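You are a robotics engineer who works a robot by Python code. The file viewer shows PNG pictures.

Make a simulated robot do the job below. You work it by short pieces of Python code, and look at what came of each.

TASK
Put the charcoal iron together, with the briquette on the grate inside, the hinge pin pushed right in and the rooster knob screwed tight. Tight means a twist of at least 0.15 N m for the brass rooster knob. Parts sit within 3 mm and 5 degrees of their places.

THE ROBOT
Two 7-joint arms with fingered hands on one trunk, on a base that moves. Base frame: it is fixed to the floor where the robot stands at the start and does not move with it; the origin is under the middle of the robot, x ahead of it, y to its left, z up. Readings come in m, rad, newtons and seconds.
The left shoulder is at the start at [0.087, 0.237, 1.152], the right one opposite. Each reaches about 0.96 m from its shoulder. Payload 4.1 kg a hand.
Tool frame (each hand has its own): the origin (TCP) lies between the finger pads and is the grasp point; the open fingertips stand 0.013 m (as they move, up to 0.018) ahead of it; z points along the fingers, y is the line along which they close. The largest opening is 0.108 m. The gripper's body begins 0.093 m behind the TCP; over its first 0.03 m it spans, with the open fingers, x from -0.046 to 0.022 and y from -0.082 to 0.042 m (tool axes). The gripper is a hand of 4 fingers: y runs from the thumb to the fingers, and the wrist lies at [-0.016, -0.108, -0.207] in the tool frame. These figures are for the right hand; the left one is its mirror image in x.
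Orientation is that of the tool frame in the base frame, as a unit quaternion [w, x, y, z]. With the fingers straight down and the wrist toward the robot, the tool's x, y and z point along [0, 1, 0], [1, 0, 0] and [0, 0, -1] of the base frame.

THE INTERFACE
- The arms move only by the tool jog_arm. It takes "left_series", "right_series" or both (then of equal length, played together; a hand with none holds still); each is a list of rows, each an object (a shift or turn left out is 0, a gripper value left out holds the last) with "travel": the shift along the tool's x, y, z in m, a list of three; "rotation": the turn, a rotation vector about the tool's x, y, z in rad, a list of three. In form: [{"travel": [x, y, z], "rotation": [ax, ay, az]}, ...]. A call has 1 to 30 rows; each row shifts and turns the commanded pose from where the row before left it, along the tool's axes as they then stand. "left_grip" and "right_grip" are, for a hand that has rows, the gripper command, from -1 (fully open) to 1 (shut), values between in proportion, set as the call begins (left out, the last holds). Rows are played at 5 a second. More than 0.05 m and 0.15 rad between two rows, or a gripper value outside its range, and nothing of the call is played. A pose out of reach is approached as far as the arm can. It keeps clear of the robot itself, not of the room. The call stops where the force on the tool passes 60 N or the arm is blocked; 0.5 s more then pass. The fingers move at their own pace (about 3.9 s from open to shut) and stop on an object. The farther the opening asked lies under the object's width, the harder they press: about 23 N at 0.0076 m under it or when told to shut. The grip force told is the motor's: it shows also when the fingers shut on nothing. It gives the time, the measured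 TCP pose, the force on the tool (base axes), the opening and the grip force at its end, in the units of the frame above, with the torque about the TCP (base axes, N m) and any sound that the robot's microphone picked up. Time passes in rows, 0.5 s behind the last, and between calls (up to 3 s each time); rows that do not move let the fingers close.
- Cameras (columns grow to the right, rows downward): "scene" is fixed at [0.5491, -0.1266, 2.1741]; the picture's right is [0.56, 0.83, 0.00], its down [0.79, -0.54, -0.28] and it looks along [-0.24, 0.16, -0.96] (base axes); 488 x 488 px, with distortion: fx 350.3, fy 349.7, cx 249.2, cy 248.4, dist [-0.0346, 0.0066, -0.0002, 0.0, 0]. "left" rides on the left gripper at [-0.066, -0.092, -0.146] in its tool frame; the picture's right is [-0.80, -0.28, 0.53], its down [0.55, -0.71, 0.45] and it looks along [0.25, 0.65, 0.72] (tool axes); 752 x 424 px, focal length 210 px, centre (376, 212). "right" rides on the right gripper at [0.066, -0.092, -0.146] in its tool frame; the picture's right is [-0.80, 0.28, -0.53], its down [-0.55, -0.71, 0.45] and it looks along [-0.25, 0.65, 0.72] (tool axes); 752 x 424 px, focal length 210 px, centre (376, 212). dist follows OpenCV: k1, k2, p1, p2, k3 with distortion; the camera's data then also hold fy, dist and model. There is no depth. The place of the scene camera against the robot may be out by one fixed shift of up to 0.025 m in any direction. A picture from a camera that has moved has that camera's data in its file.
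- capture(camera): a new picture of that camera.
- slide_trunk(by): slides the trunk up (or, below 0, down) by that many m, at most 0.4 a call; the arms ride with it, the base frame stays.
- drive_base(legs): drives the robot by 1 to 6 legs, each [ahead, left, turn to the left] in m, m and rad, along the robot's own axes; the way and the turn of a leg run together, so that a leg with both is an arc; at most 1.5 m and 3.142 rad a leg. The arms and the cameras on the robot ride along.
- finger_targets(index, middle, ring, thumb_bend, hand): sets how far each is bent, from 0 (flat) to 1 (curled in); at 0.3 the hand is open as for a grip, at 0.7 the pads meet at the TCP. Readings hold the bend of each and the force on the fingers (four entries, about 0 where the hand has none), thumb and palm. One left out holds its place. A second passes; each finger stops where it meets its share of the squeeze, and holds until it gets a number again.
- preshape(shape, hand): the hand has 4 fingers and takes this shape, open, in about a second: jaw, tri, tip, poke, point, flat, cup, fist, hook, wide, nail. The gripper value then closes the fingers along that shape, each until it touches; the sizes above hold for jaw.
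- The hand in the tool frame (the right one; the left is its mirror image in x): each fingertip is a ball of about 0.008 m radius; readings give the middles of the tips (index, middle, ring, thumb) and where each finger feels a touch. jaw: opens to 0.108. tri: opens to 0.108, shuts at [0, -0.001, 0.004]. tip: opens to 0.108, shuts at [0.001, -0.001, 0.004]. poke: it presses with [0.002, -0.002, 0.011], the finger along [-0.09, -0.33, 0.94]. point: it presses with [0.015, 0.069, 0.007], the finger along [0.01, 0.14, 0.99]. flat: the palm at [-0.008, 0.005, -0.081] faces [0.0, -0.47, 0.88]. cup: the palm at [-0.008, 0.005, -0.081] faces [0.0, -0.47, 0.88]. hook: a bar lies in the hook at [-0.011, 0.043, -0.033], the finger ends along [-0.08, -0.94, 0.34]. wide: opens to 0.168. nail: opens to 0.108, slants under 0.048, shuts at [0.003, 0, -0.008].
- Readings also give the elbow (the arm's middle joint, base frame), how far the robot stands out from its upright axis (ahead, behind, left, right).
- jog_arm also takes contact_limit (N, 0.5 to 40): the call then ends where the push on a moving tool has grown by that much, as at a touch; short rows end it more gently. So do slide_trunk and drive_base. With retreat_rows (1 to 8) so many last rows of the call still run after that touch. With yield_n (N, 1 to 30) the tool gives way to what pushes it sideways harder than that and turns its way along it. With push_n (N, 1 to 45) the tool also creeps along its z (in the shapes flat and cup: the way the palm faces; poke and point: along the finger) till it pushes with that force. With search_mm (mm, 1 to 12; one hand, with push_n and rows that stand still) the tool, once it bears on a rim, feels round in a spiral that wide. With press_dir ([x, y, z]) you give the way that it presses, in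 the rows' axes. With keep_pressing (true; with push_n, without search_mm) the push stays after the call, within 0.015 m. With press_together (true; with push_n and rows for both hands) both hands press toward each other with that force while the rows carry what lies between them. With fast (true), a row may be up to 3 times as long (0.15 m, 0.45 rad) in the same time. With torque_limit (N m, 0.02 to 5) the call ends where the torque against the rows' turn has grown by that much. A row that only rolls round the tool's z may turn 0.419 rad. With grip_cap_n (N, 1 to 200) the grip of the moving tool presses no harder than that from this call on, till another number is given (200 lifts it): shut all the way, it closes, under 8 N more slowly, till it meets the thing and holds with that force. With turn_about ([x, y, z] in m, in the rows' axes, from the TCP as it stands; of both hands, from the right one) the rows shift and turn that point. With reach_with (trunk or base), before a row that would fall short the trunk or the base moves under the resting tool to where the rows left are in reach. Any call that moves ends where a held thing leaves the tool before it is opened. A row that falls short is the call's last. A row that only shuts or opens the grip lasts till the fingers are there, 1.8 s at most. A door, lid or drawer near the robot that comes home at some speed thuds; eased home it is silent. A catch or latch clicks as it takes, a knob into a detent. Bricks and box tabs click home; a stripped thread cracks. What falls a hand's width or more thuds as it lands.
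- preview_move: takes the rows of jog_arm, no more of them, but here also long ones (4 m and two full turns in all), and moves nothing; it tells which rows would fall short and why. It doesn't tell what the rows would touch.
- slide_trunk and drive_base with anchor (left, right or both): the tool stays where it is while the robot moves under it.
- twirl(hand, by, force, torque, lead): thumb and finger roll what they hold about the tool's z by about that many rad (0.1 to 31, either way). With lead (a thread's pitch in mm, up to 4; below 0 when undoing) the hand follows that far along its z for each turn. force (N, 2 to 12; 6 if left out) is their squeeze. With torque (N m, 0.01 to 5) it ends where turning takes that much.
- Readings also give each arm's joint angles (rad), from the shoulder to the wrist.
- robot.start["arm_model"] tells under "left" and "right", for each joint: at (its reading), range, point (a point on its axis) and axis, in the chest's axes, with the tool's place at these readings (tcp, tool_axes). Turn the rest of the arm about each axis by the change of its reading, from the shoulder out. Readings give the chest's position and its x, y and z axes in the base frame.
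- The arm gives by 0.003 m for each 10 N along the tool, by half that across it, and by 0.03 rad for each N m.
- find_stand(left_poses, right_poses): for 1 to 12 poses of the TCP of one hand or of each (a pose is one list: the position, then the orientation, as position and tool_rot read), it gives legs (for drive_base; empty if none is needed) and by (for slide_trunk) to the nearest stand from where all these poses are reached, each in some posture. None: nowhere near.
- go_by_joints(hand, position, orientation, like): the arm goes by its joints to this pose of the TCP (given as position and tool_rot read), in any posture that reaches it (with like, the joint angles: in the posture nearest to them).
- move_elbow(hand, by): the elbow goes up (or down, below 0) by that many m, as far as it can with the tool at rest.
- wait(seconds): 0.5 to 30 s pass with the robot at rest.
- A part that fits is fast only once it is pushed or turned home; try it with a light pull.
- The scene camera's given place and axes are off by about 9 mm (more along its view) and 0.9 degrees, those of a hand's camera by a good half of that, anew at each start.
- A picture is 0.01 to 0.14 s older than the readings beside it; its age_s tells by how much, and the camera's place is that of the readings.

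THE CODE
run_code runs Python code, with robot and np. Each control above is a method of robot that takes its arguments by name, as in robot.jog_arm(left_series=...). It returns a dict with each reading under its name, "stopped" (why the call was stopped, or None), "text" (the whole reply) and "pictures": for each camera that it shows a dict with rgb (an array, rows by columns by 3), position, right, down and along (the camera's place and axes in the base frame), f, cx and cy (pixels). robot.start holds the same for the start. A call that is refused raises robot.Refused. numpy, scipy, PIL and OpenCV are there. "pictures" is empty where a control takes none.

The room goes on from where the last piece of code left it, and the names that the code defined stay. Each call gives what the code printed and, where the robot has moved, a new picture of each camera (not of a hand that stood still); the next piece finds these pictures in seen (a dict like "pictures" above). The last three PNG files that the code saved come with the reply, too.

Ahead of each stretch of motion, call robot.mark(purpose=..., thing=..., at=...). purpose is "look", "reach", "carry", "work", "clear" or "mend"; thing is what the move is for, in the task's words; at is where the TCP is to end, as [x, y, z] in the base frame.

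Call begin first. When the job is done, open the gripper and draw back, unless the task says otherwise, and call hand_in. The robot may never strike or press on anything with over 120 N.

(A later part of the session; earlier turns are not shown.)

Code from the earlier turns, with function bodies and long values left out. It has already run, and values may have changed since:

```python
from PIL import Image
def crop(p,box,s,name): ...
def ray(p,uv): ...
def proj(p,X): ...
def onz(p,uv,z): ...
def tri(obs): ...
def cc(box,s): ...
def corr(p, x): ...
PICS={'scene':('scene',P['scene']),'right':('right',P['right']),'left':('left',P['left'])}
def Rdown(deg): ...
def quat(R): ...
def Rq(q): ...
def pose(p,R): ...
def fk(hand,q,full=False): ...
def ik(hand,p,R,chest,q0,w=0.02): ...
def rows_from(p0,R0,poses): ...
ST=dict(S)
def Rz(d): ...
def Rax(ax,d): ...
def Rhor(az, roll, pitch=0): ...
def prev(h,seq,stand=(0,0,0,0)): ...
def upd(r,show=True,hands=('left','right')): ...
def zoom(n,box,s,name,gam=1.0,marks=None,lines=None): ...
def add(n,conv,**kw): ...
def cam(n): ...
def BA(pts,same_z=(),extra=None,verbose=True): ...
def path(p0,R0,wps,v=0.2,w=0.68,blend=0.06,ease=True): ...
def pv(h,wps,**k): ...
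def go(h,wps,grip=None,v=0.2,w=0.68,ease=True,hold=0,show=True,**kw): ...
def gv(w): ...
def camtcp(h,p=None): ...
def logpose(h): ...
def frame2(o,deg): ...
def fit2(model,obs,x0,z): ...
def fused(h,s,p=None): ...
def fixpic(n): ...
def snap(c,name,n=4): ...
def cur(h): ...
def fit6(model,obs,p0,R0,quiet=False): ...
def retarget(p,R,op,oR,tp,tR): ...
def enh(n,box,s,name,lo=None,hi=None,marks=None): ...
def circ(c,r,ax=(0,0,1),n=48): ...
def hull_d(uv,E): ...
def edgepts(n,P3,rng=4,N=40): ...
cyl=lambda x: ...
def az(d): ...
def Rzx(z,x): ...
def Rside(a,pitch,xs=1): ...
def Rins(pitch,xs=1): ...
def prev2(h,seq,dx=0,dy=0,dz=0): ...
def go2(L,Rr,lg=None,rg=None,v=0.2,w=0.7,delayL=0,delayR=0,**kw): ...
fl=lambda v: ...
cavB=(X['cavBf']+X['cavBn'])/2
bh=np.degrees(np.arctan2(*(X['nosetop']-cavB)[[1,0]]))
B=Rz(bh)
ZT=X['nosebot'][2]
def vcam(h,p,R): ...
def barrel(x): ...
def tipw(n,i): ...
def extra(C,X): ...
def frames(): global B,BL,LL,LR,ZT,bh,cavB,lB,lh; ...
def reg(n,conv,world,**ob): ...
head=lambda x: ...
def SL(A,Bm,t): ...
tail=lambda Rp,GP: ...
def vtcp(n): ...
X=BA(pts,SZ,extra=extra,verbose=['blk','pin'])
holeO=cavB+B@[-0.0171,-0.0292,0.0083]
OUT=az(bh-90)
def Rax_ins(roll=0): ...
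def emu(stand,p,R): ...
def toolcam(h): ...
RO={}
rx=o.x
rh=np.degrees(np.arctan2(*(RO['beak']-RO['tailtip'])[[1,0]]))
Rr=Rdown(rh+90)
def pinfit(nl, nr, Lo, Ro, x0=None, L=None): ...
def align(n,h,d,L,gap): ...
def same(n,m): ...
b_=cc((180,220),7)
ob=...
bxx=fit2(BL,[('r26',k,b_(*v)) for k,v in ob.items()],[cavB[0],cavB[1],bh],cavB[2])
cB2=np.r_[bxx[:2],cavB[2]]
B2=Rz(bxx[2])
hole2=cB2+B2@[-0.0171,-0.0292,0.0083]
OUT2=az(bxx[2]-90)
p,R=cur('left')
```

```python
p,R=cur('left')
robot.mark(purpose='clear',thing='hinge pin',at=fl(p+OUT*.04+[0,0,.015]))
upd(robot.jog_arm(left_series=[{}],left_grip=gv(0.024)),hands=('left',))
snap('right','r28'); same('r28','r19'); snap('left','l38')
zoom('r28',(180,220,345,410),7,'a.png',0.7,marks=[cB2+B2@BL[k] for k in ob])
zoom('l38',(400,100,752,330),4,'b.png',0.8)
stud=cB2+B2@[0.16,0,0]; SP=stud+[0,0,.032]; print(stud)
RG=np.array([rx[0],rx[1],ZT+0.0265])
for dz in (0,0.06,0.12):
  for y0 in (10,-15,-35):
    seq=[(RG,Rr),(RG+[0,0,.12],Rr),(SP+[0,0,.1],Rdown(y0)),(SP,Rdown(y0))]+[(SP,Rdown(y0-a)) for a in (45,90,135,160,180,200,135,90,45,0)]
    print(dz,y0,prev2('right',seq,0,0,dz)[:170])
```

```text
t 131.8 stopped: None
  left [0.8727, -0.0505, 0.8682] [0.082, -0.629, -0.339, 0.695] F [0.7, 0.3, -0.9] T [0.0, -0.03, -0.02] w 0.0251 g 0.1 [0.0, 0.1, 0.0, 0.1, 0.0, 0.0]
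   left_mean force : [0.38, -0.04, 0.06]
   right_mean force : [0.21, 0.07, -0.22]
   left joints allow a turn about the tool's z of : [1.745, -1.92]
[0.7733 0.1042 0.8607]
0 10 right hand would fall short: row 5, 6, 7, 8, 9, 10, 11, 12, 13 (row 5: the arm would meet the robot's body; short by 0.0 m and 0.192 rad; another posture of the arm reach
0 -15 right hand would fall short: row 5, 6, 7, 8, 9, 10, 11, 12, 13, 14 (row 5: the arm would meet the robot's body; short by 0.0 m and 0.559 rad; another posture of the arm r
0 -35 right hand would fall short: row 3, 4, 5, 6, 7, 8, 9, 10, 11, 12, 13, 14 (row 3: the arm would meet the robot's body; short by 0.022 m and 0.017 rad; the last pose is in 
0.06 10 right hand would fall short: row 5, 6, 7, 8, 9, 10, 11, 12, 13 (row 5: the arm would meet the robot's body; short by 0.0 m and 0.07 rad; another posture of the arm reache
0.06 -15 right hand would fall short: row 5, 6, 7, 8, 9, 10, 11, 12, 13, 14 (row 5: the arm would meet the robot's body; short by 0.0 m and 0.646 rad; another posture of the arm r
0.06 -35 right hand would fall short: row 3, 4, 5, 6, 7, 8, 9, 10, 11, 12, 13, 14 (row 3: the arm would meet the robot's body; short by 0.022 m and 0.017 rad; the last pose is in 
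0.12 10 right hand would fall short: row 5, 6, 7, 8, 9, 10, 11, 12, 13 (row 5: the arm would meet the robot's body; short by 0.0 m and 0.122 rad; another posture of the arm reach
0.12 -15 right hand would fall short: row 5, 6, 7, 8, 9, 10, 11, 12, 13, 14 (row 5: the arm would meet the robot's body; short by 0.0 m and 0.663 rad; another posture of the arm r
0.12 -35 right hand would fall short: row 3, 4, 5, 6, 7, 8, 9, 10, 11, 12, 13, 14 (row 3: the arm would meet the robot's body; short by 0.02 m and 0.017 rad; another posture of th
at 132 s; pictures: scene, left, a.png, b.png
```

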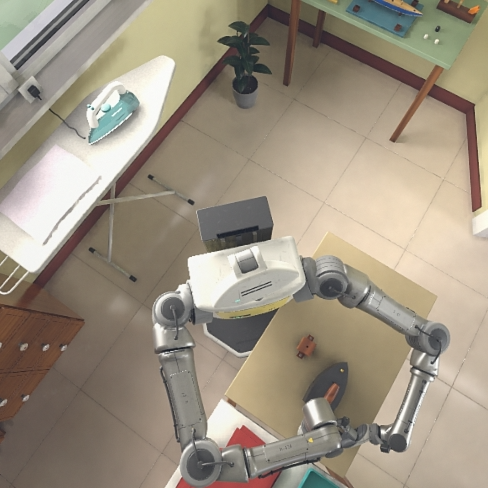

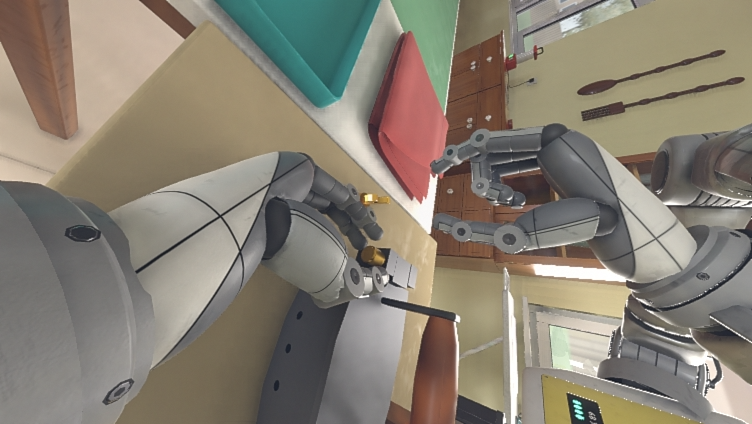

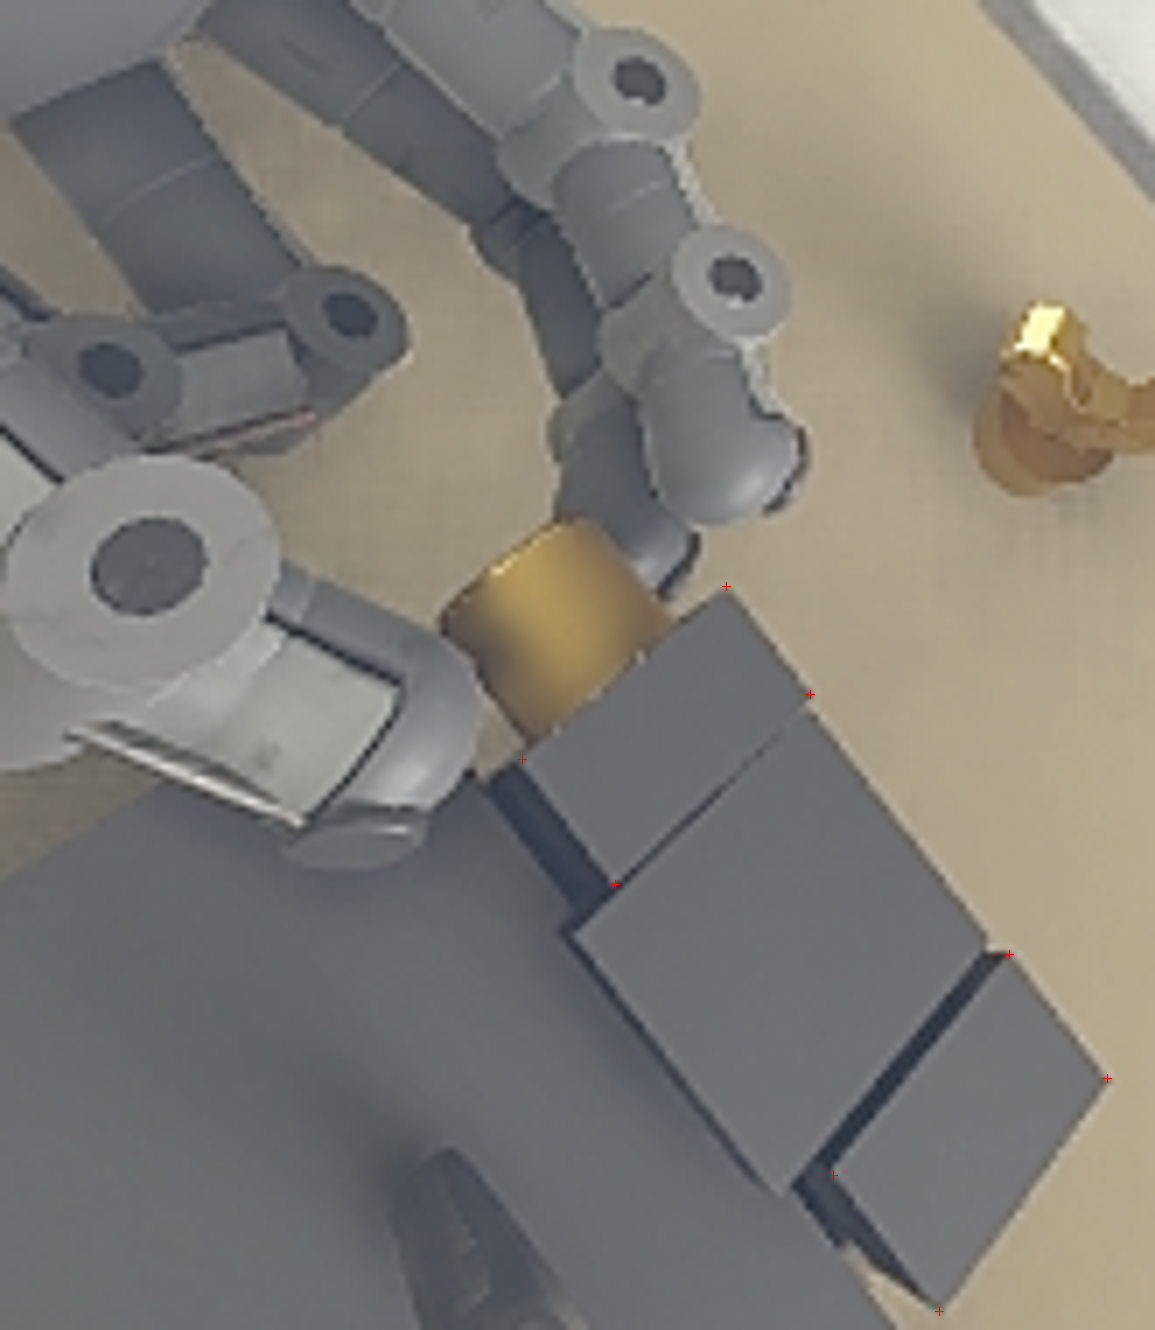

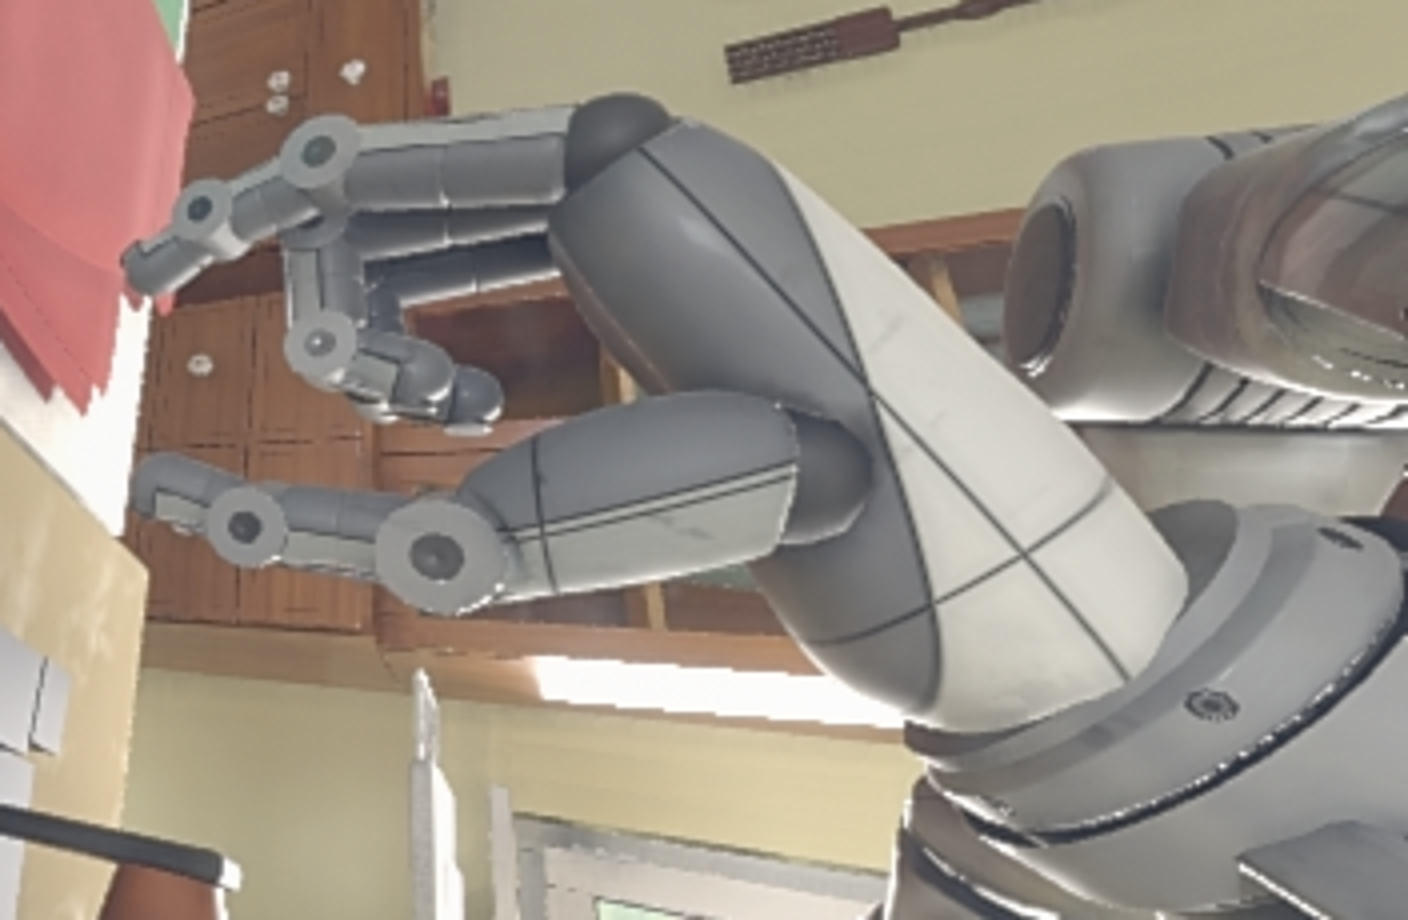

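```python
def emu(stand,p,R):
    x,y,hd,dz=stand; c=ST['robot x, y, heading']; M=Rz(np.degrees(c[2])-hd); return M@(np.array(p)-[x,y,dz])+[c[0],c[1],0],M@R
import re
for st in [(.32,0,10,0),(.32,0,22,0),(.32,0,35,0),(.27,0,22,0),(.32,0,22,.1),(.32,0,35,.1),(.27,0,22,.1),(.32,0,22,.2)]:
  for y0 in (30,5,-15):
    seq=[(RG,Rr),(RG+[0,0,.14],Rr)]+[emu(st,*a) for a in [(SP+[0,0,.08],Rdown(y0)),(SP,Rdown(y0))]+[(SP,Rdown(y0-a)) for a in (45,90,135,160,185,135,90,45,0)]]
    print(st,y0,prev2('right',seq)[:130])
```

```text
(0.32, 0, 10, 0) 30 every row is in reach
(0.32, 0, 10, 0) 5 every row is in reach
(0.32, 0, 10, 0) -15 every row is in reach
(0.32, 0, 22, 0) 30 every row is in reach
(0.32, 0, 22, 0) 5 every row is in reach
(0.32, 0, 22, 0) -15 every row is in reach
(0.32, 0, 35, 0) 30 every row is in reach
(0.32, 0, 35, 0) 5 every row is in reach
(0.32, 0, 35, 0) -15 every row is in reach
(0.27, 0, 22, 0) 30 every row is in reach
(0.27, 0, 22, 0) 5 every row is in reach
(0.27, 0, 22, 0) -15 every row is in reach
(0.32, 0, 22, 0.1) 30 every row is in reach
(0.32, 0, 22, 0.1) 5 every row is in reach
(0.32, 0, 22, 0.1) -15 every row is in reach
(0.32, 0, 35, 0.1) 30 every row is in reach
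(0.32, 0, 35, 0.1) 5 every row is in reach
(0.32, 0, 35, 0.1) -15 every row is in reach
(0.27, 0, 22, 0.1) 30 every row is in reach
(0.27, 0, 22, 0.1) 5 every row is in reach
(0.27, 0, 22, 0.1) -15 every row is in reach
(0.32, 0, 22, 0.2) 30 every row is in reach
(0.32, 0, 22, 0.2) 5 every row is in reach
(0.32, 0, 22, 0.2) -15 every row is in reach
at 132 s; pictures: scene
```

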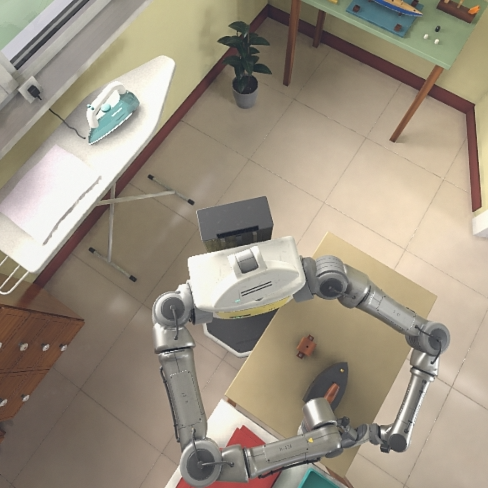

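```python
for st in [(.321,0.003,-4,0),(.321,0.003,0,0),(.321,0.003,4,0),(.321,0.003,8,0)]:
  for y0 in (35,20,5,-15):
    seq=[(RG,Rr),(RG+[0,0,.14],Rr)]+[emu(st,*a) for a in [(SP+[0,0,.08],Rdown(y0)),(SP,Rdown(y0))]+[(SP,Rdown(y0-a)) for a in (45,90,135,160,185,135,90,45,0)]]
    print(st,y0,prev2('right',seq)[:150])
p,R=cur('left')
for t in (22,26,30):
    c=np.array([.321,.003,0]); pp=c+Rz(t)@(p+OUT*.06+[0,0,.015]-c); v=vcam('left',pp,Rz(t)@R); print(t,pp,v['position'],proj(v,[stud,stud+[0,0,.02],stud+[0,0,.05]]).round())
```

```text
(0.321, 0.003, -4, 0) 35 every row is in reach
(0.321, 0.003, -4, 0) 20 every row is in reach
(0.321, 0.003, -4, 0) 5 every row is in reach
(0.321, 0.003, -4, 0) -15 every row is in reach
(0.321, 0.003, 0, 0) 35 every row is in reach
(0.321, 0.003, 0, 0) 20 every row is in reach
(0.321, 0.003, 0, 0) 5 every row is in reach
(0.321, 0.003, 0, 0) -15 every row is in reach
(0.321, 0.003, 4, 0) 35 every row is in reach
(0.321, 0.003, 4, 0) 20 every row is in reach
(0.321, 0.003, 4, 0) 5 every row is in reach
(0.321, 0.003, 4, 0) -15 every row is in reach
(0.321, 0.003, 8, 0) 35 every row is in reach
(0.321, 0.003, 8, 0) 20 every row is in reach
(0.321, 0.003, 8, 0) 5 every row is in reach
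(0.321, 0.003, 8, 0) -15 every row is in reach
22 [0.896  0.201  0.8834] [0.9734 0.3278 0.9964] [[416. 295.]
 [430. 298.]
 [452. 302.]]
26 [0.8808 0.2407 0.8834] [0.9492 0.3725 0.9964] [[423. 279.]
 [436. 280.]
 [457. 283.]]
30 [0.8629 0.2791 0.8834] [0.9219 0.4154 0.9964] [[430. 265.]
 [442. 266.]
 [462. 268.]]
at 132 s; pictures: scene
```

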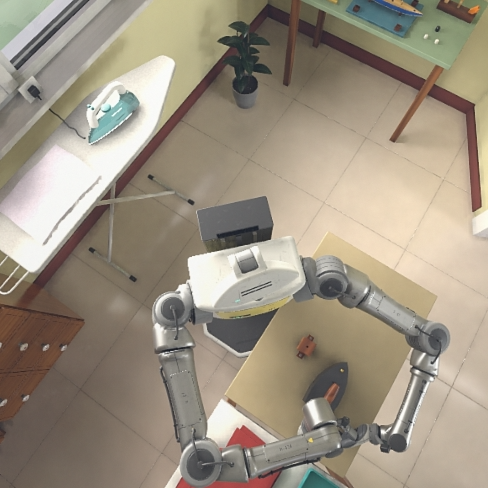

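```python
RR=Rz(rh); r0=np.array([rx[0],rx[1],ZT]); b_=cc((295,95),15)
def onplane(c,uv,p0,n): o,d=ray(c,uv); return o+d*((p0-o)@n)/(d@n)
print(RR.T@(cam('r8')['position']-r0))
for u in [(315,185),(290,268),(273,375),(325,555),(360,630),(450,722),(560,725),(610,690),(665,585),(630,440),(560,515),(510,545),(440,495),(408,380),(420,260)]:
    print((RR.T@(onplane(cam('r8'),b_(*u),r0-RR[:,1]*.0035,RR[:,1])-r0)*1000).round(1)[[0,2]],end=' ')
p,R=cur('left')
robot.mark(purpose='clear',thing='hinge pin',at=fl(p+OUT*.06+[0,0,.015]))
go('left',[(p+OUT*.025+[0,0,.001],R),(p+OUT*.06+[0,0,.015],R)],v=0.08)
snap('left','l39'); snap('right','r29'); same('r29','r19')
dv=vtcp('r19')[0]-PICS['r19'][1]['tcp']; print('dv',dv)
zoom('r29',(230,240,400,420),7,'a.png',0.7,marks=list(RO.values()),lines=[cyl(rx)[:49],cyl(rx)[49:]])
RG=r0+[0,0,.0275]-Rr@[0,-0.0007,0]
robot.mark(purpose='reach',thing='rooster knob',at=fl(RG))
upd(robot.preshape(shape='tri',hand='right'),hands=('right',))
go('right',[(RG+[0,0,.04],Rr)],grip=gv(0.022),v=0.035); logpose('right'); print(ST['right_fingertips'])
snap('right','r30'); snap('left','l40')
zoom('r30',(240,200,420,380),7,'b.png',0.7,marks=list(RO.values())+[cB2+B2@BL[k] for k in ob]+[tipw('r30',i) for i in (0,1,3)],lines=[cyl(rx)[:49],cyl(rx)[49:]])
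zoom('l40',(350,160,500,310),8,'c.png',0.7,marks=list(RO.values())+[cB2+B2@BL[k] for k in ob]+[tipw('r30',i) for i in (0,1,3)],lines=[cyl(rx)[:49],cyl(rx)[49:]])
```

```text
[ 0.0844 -0.153   0.1591]
[-18.1  37.2] [-17.6  31.4] [-15.9  24.4] [-7.7 17.3] [-3.2 15.2] [ 5.2 15.7] [12.  22.7] [13.7 27.8] [13.5 36.7] [ 7.3 42.1] [ 5.5 34.3] [ 3.5 29.7] [-2.2 28.1] [-7.3 32.4] [-9.8 39.4] t 133.5 stopped: None
  left [0.9284, -0.0295, 0.8854] [0.083, -0.629, -0.339, 0.694] F [0.8, 0.2, 0.1] T [-0.01, -0.02, -0.02] w 0.0251 g 0.2 [0.1, 0.0, 0.1, 0.0, 0.0, 0.0]
   left joints allow a turn about the tool's z of : [1.396, -1.571]
dv [-0.0015  0.0002  0.0005]
t 134.4 stopped: None
  right [0.8687, -0.1335, 0.914] [0.0, 0.934, 0.358, -0.002] F [-0.1, -0.2, 0.5] T [-0.05, 0.01, -0.04] w 0.0997 g 0.0 [0.0, 0.0, 0.1, 0.1, 0.1, 0.1]
t 136.8 stopped: None
  right [0.8695, -0.1338, 0.8679] [0.0, 0.934, 0.358, -0.002] F [-0.6, 0.2, -0.9] T [0.03, -0.01, 0.02] w 0.0225 g 0.0 [0.1, 0.0, 0.0, 0.1, 0.1, 0.0]
   right joints allow a turn about the tool's z of : [4.538, -1.571]
   cam in tool [ 0.0641 -0.092  -0.1458] fk-tcp [-0.0036  0.001   0.0039] chest [0.3261 0.0004 1.1446]
[[0.009, 0.0189, 0.0048], [-0.0095, 0.018, 0.0049], [-0.0268, -0.0075, -0.0596], [-0.0015, -0.0193, 0.0032]]
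at 137 s; pictures: scene, right, left, a.png, b.png, c.png
```

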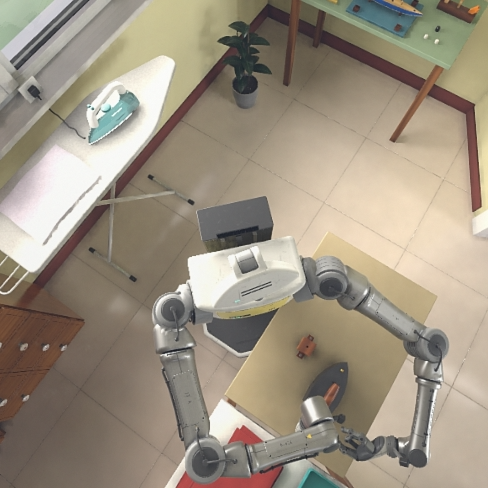

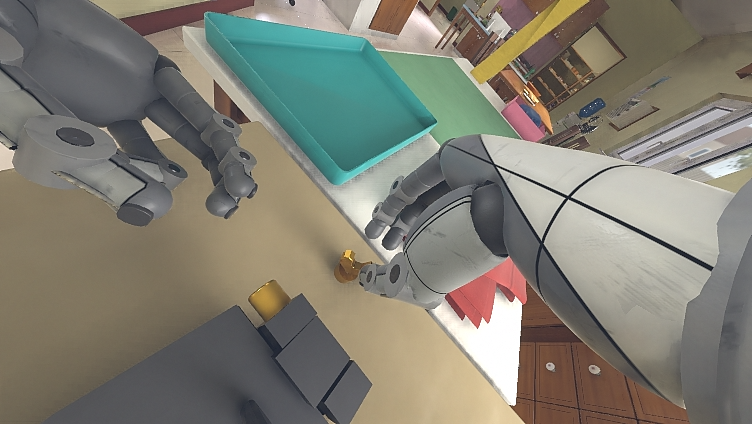

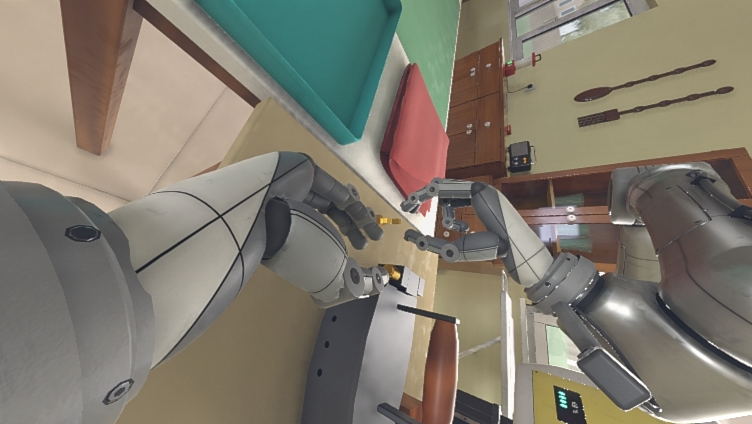

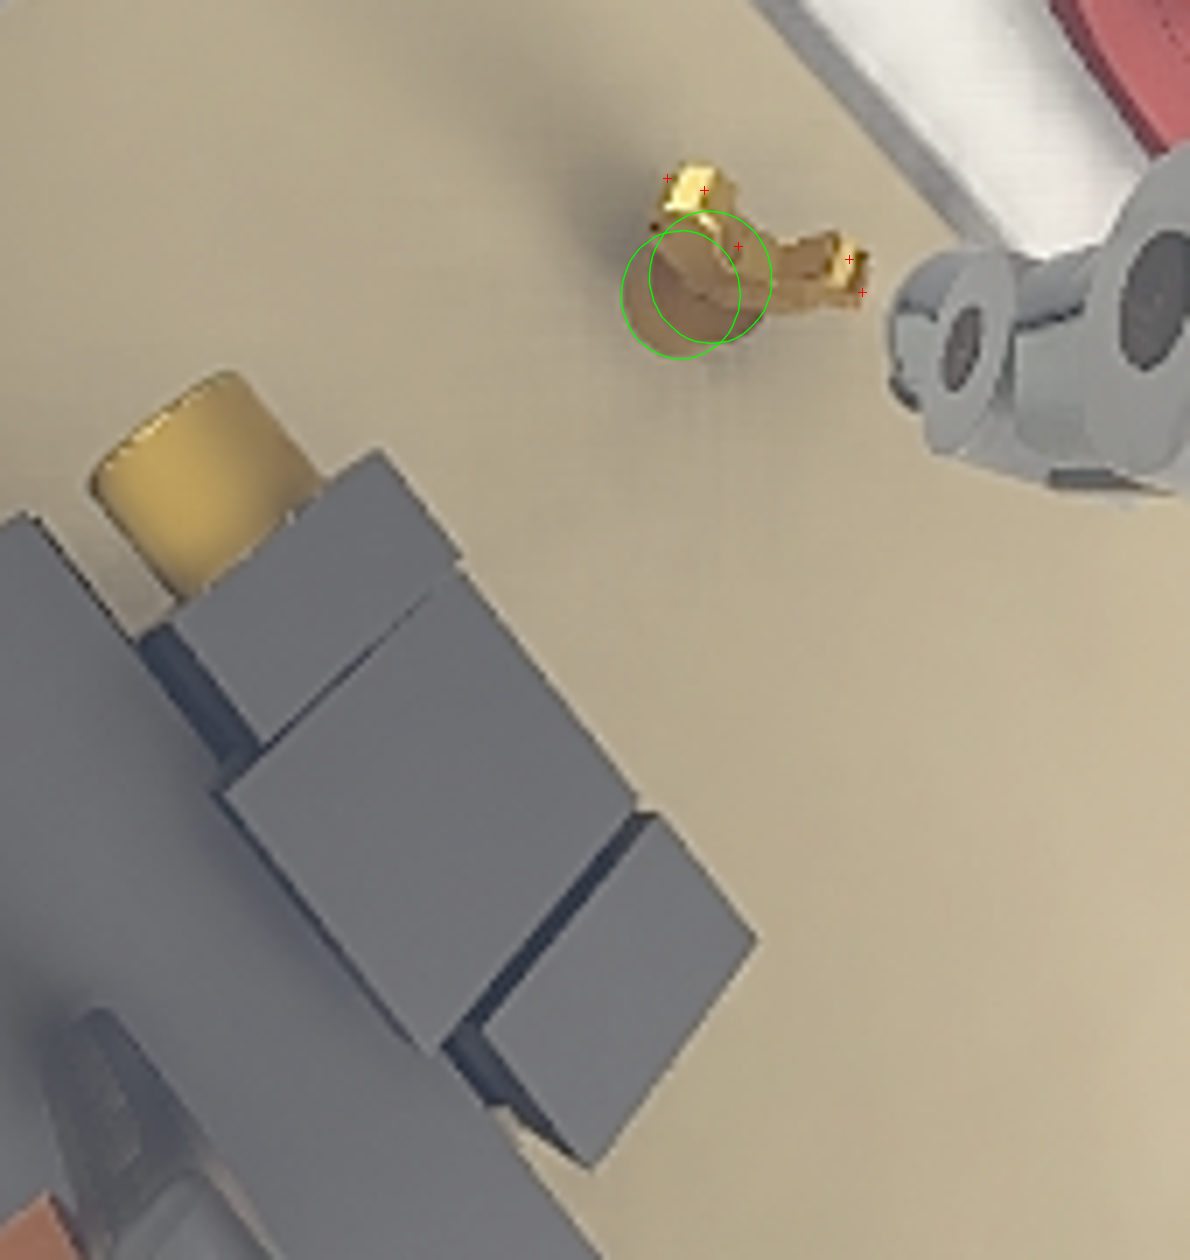

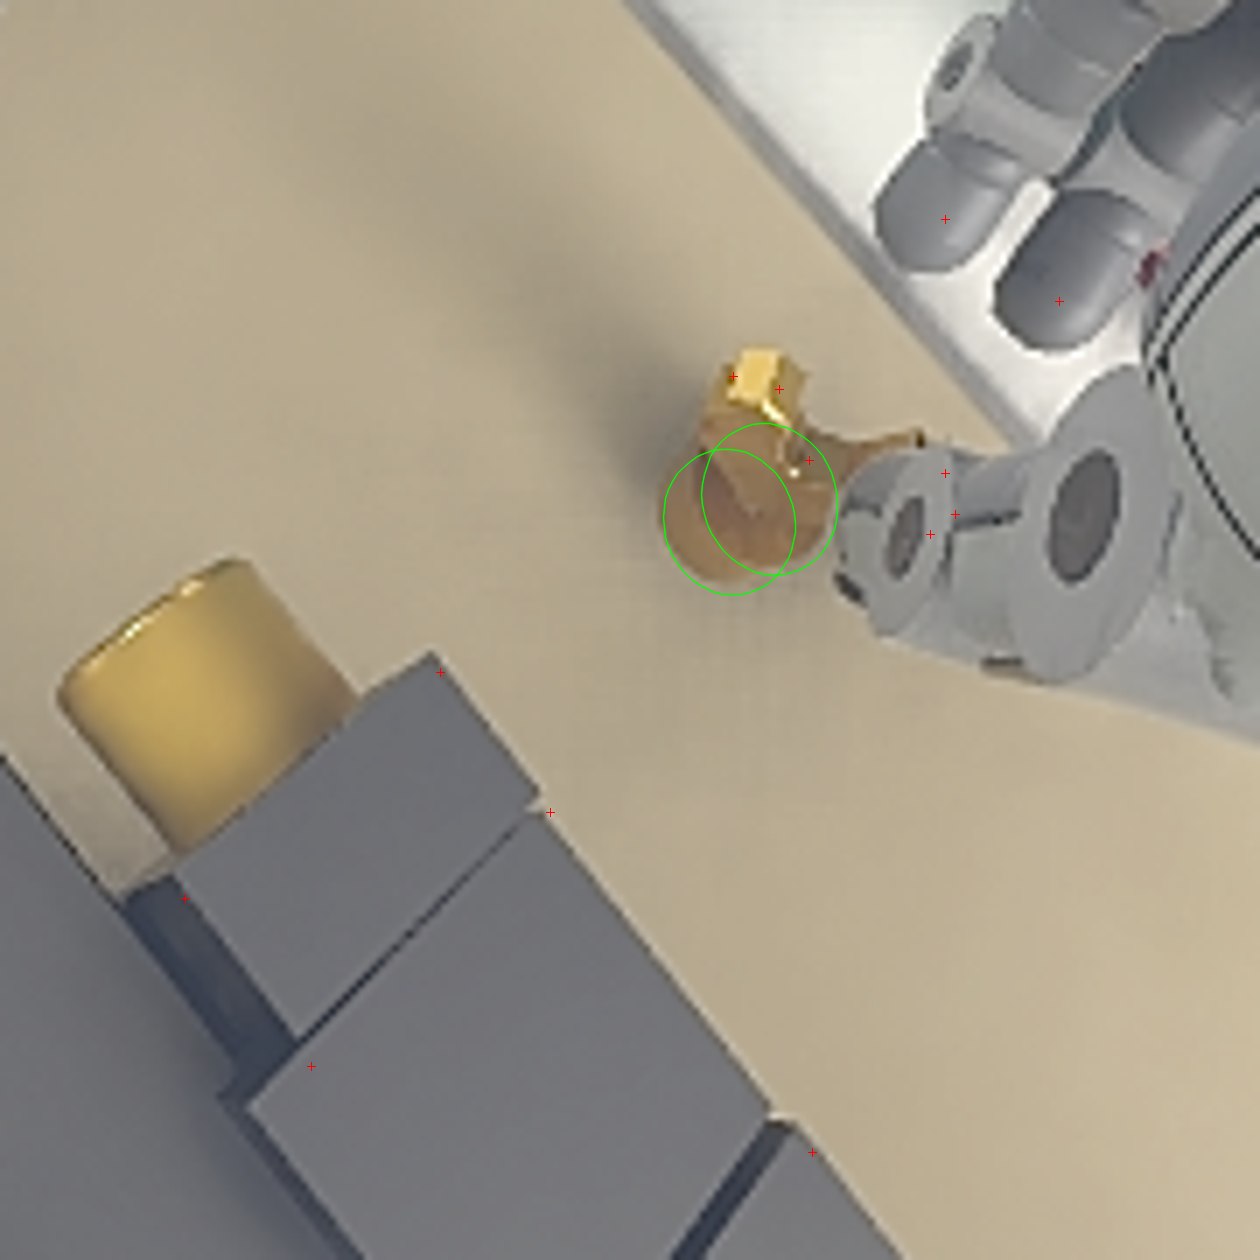

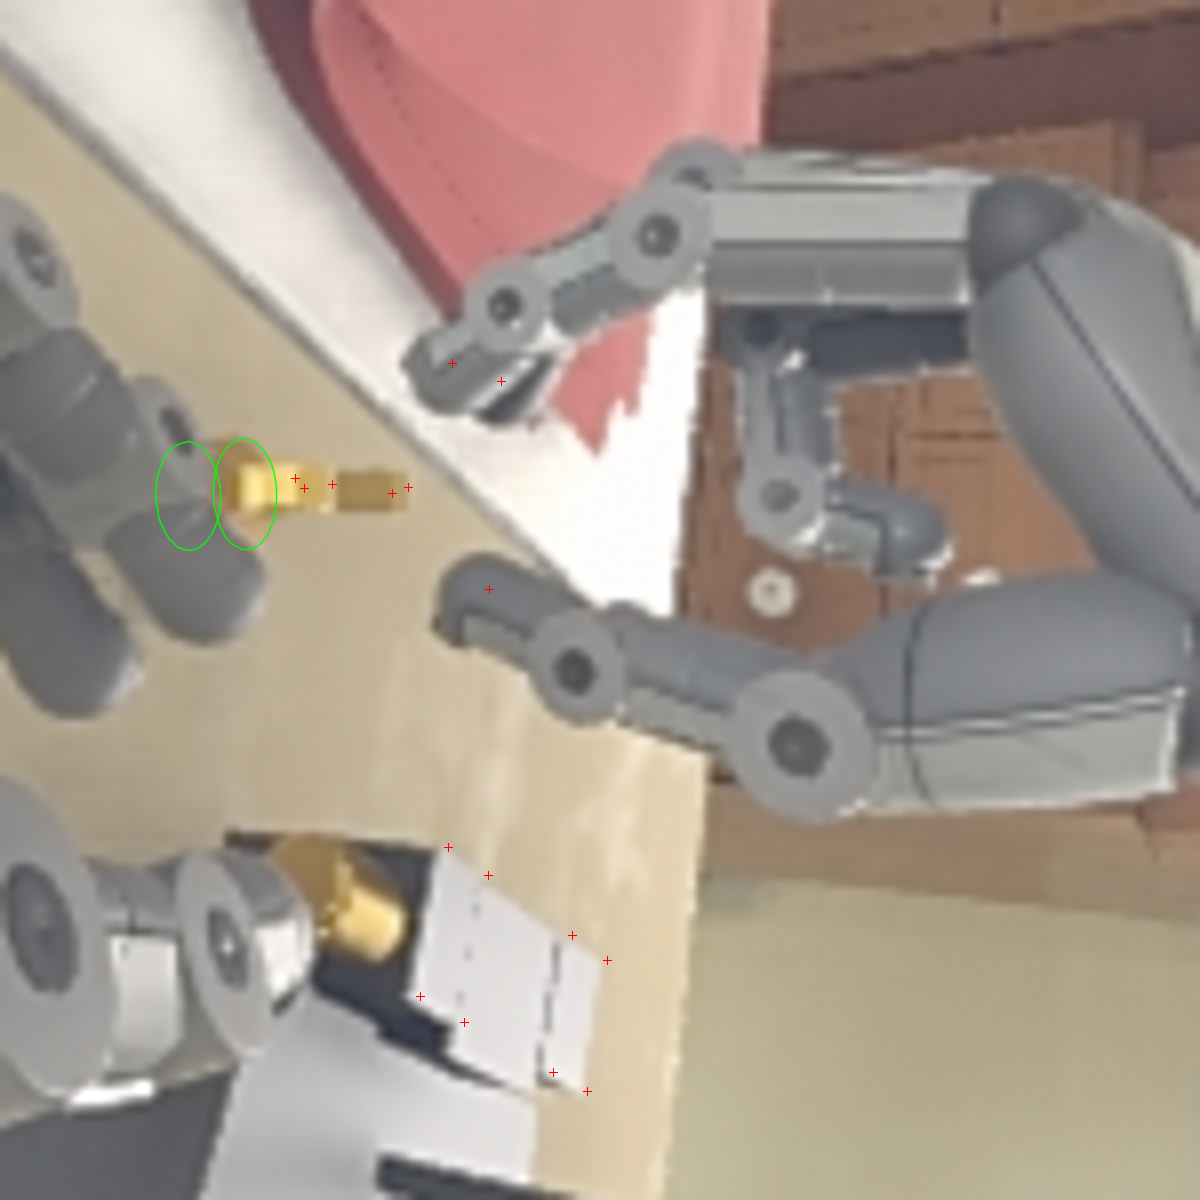

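```python
import inspect
snap('scene','s8'); snap('left','l41'); snap('right','r31')
Image.fromarray(PICS['l41'][1]['rgb']).resize((1504,848),Image.BICUBIC).save('a.png')
Image.fromarray(PICS['r31'][1]['rgb']).resize((1504,848),Image.BICUBIC).save('b.png')
u=proj(cam('s8'),np.array([0.83,0.0,0.85])); print(u)
zoom('s8',(int(u[0])-70,int(u[1])-70,int(u[0])+70,int(u[1])+70),7,'c.png')
print(RG, cur('right'), robot.start['arm_model']['right'].keys() if isinstance(robot.start['arm_model']['right'],dict) else None)
print(stud, cB2, r0, rx, RO)
```

```text
[327.4676 401.6459]
[ 0.8685 -0.1336  0.8283] (array([ 0.8691, -0.1344,  0.868 ]), array([[ 0.7438,  0.6684, -0.0037],
       [ 0.6684, -0.7438, -0.0014],
       [-0.0037, -0.0014, -1.    ]])) dict_keys(['at', 'range', 'point', 'axis', 'slides', 'tcp', 'tool_axes'])
[0.7733 0.1042 0.8607] [ 0.8249 -0.0473  0.8607] [ 0.8681 -0.1331  0.8008] [ 0.8681 -0.1331 -0.0105  0.0135] {'beak': array([ 0.8556, -0.1453,  0.8363]), 'tailtip': array([ 0.8824, -0.1213,  0.8376]), 'tailtop': array([ 0.8783, -0.1239,  0.8424]), 'back': array([ 0.8699, -0.1322,  0.8288]), 'comb': array([ 0.8608, -0.1414,  0.8434])}
at 137 s; pictures: a.png, b.png, c.png
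```

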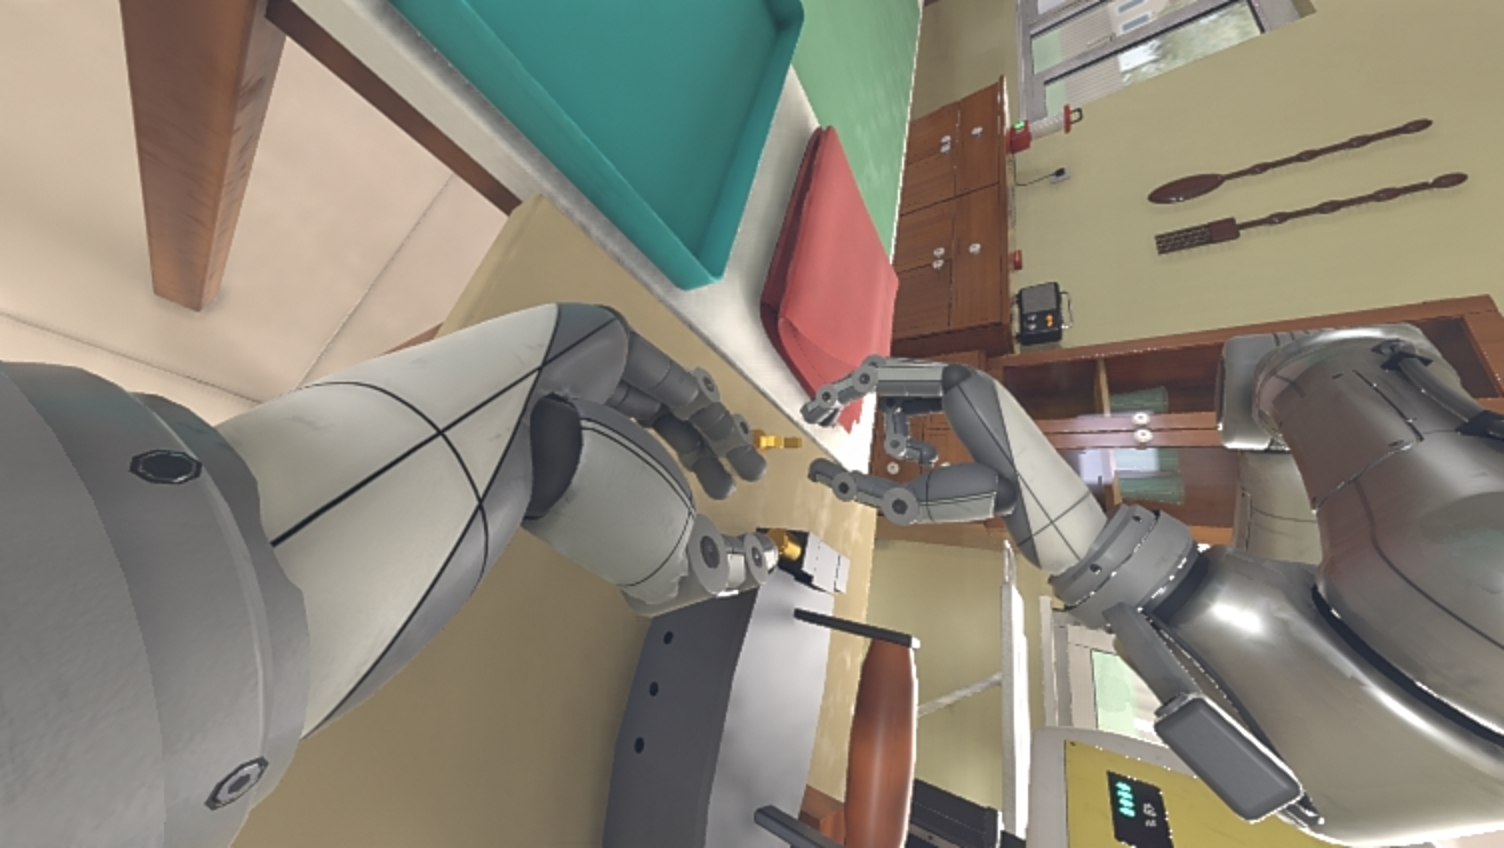

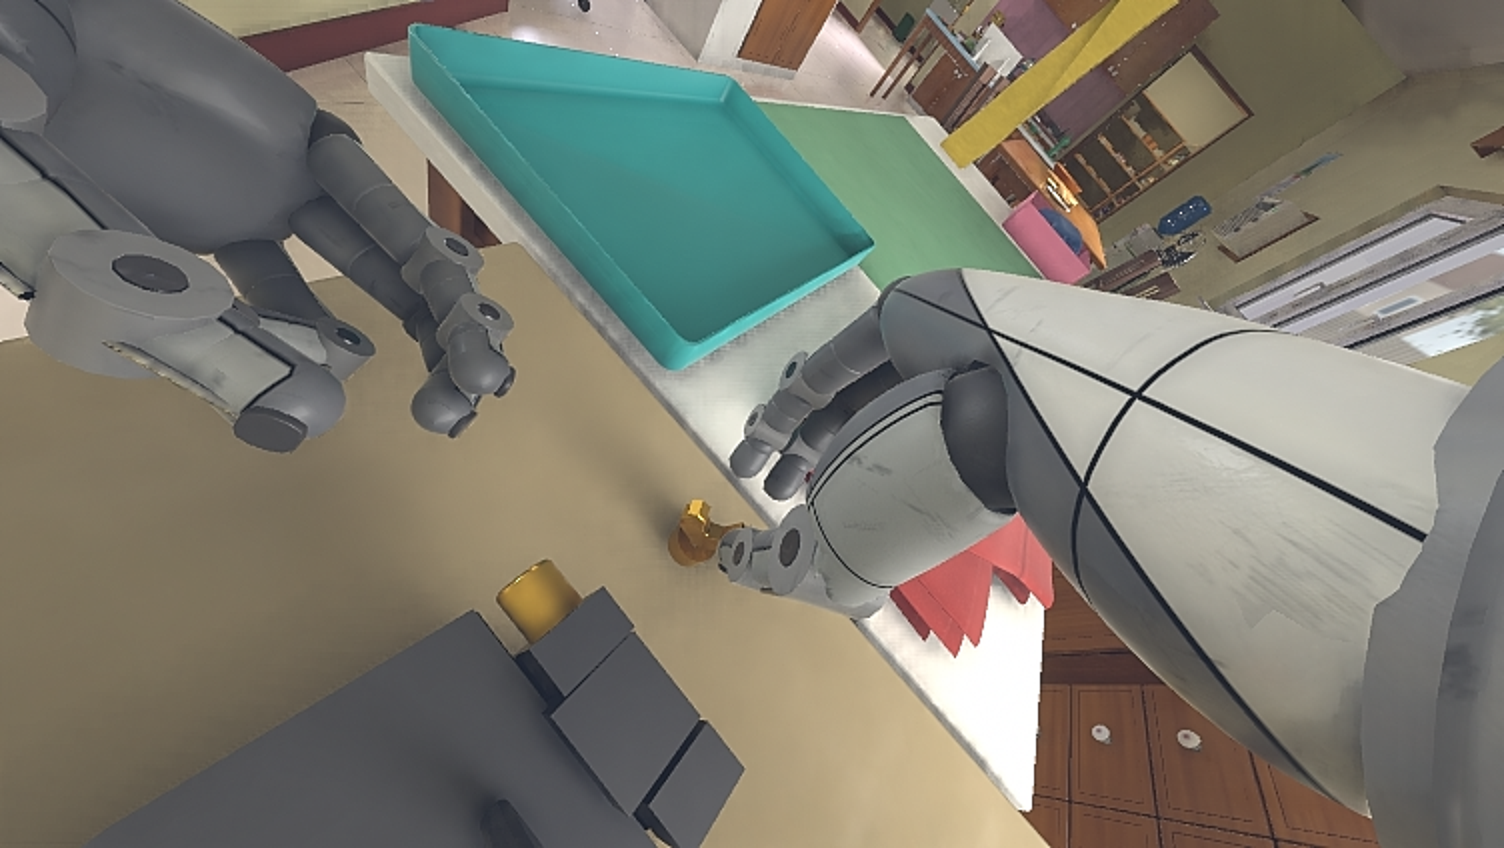

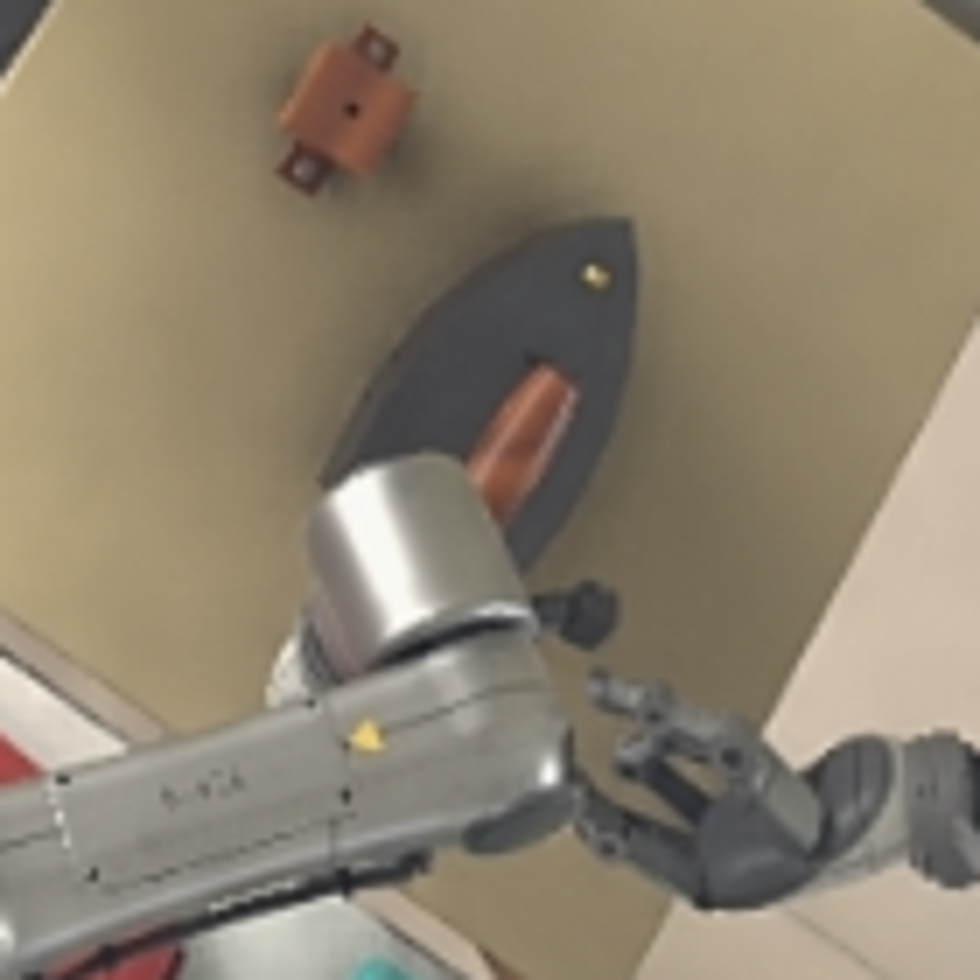

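```python
robot.mark(purpose='reach',thing='rooster knob',at=fl(RG))
r=go('right',[(RG,Rr)],v=0.06,contact_limit=3)
snap('left','l42'); snap('right','r32')
zoom('l42',(340,170,460,270),8,'a.png')
zoom('r32',(330,190,450,310),7,'b.png')
Image.fromarray(PICS['l42'][1]['rgb']).resize((1504,848),Image.BICUBIC).save('c.png')
print(cur('right'))
```

```text
t 138.9 stopped: None
  right [0.8683, -0.1319, 0.8282] [0.001, 0.933, 0.36, 0.004] F [0.2, 0.2, 1.2] T [0.01, 0.02, -0.03] w 0.0225 g 0.0 [0.0, 0.0, 0.0, 0.0, 0.0, 0.0]
   right joints allow a turn about the tool's z of : [4.538, -1.571]
(array([ 0.8685, -0.1326,  0.828 ]), array([[ 0.7408,  0.6717,  0.0082],
       [ 0.6717, -0.7408,  0.001 ],
       [ 0.0067,  0.0047, -1.    ]]))
at 139 s; pictures: scene, right, a.png, b.png, c.png
```

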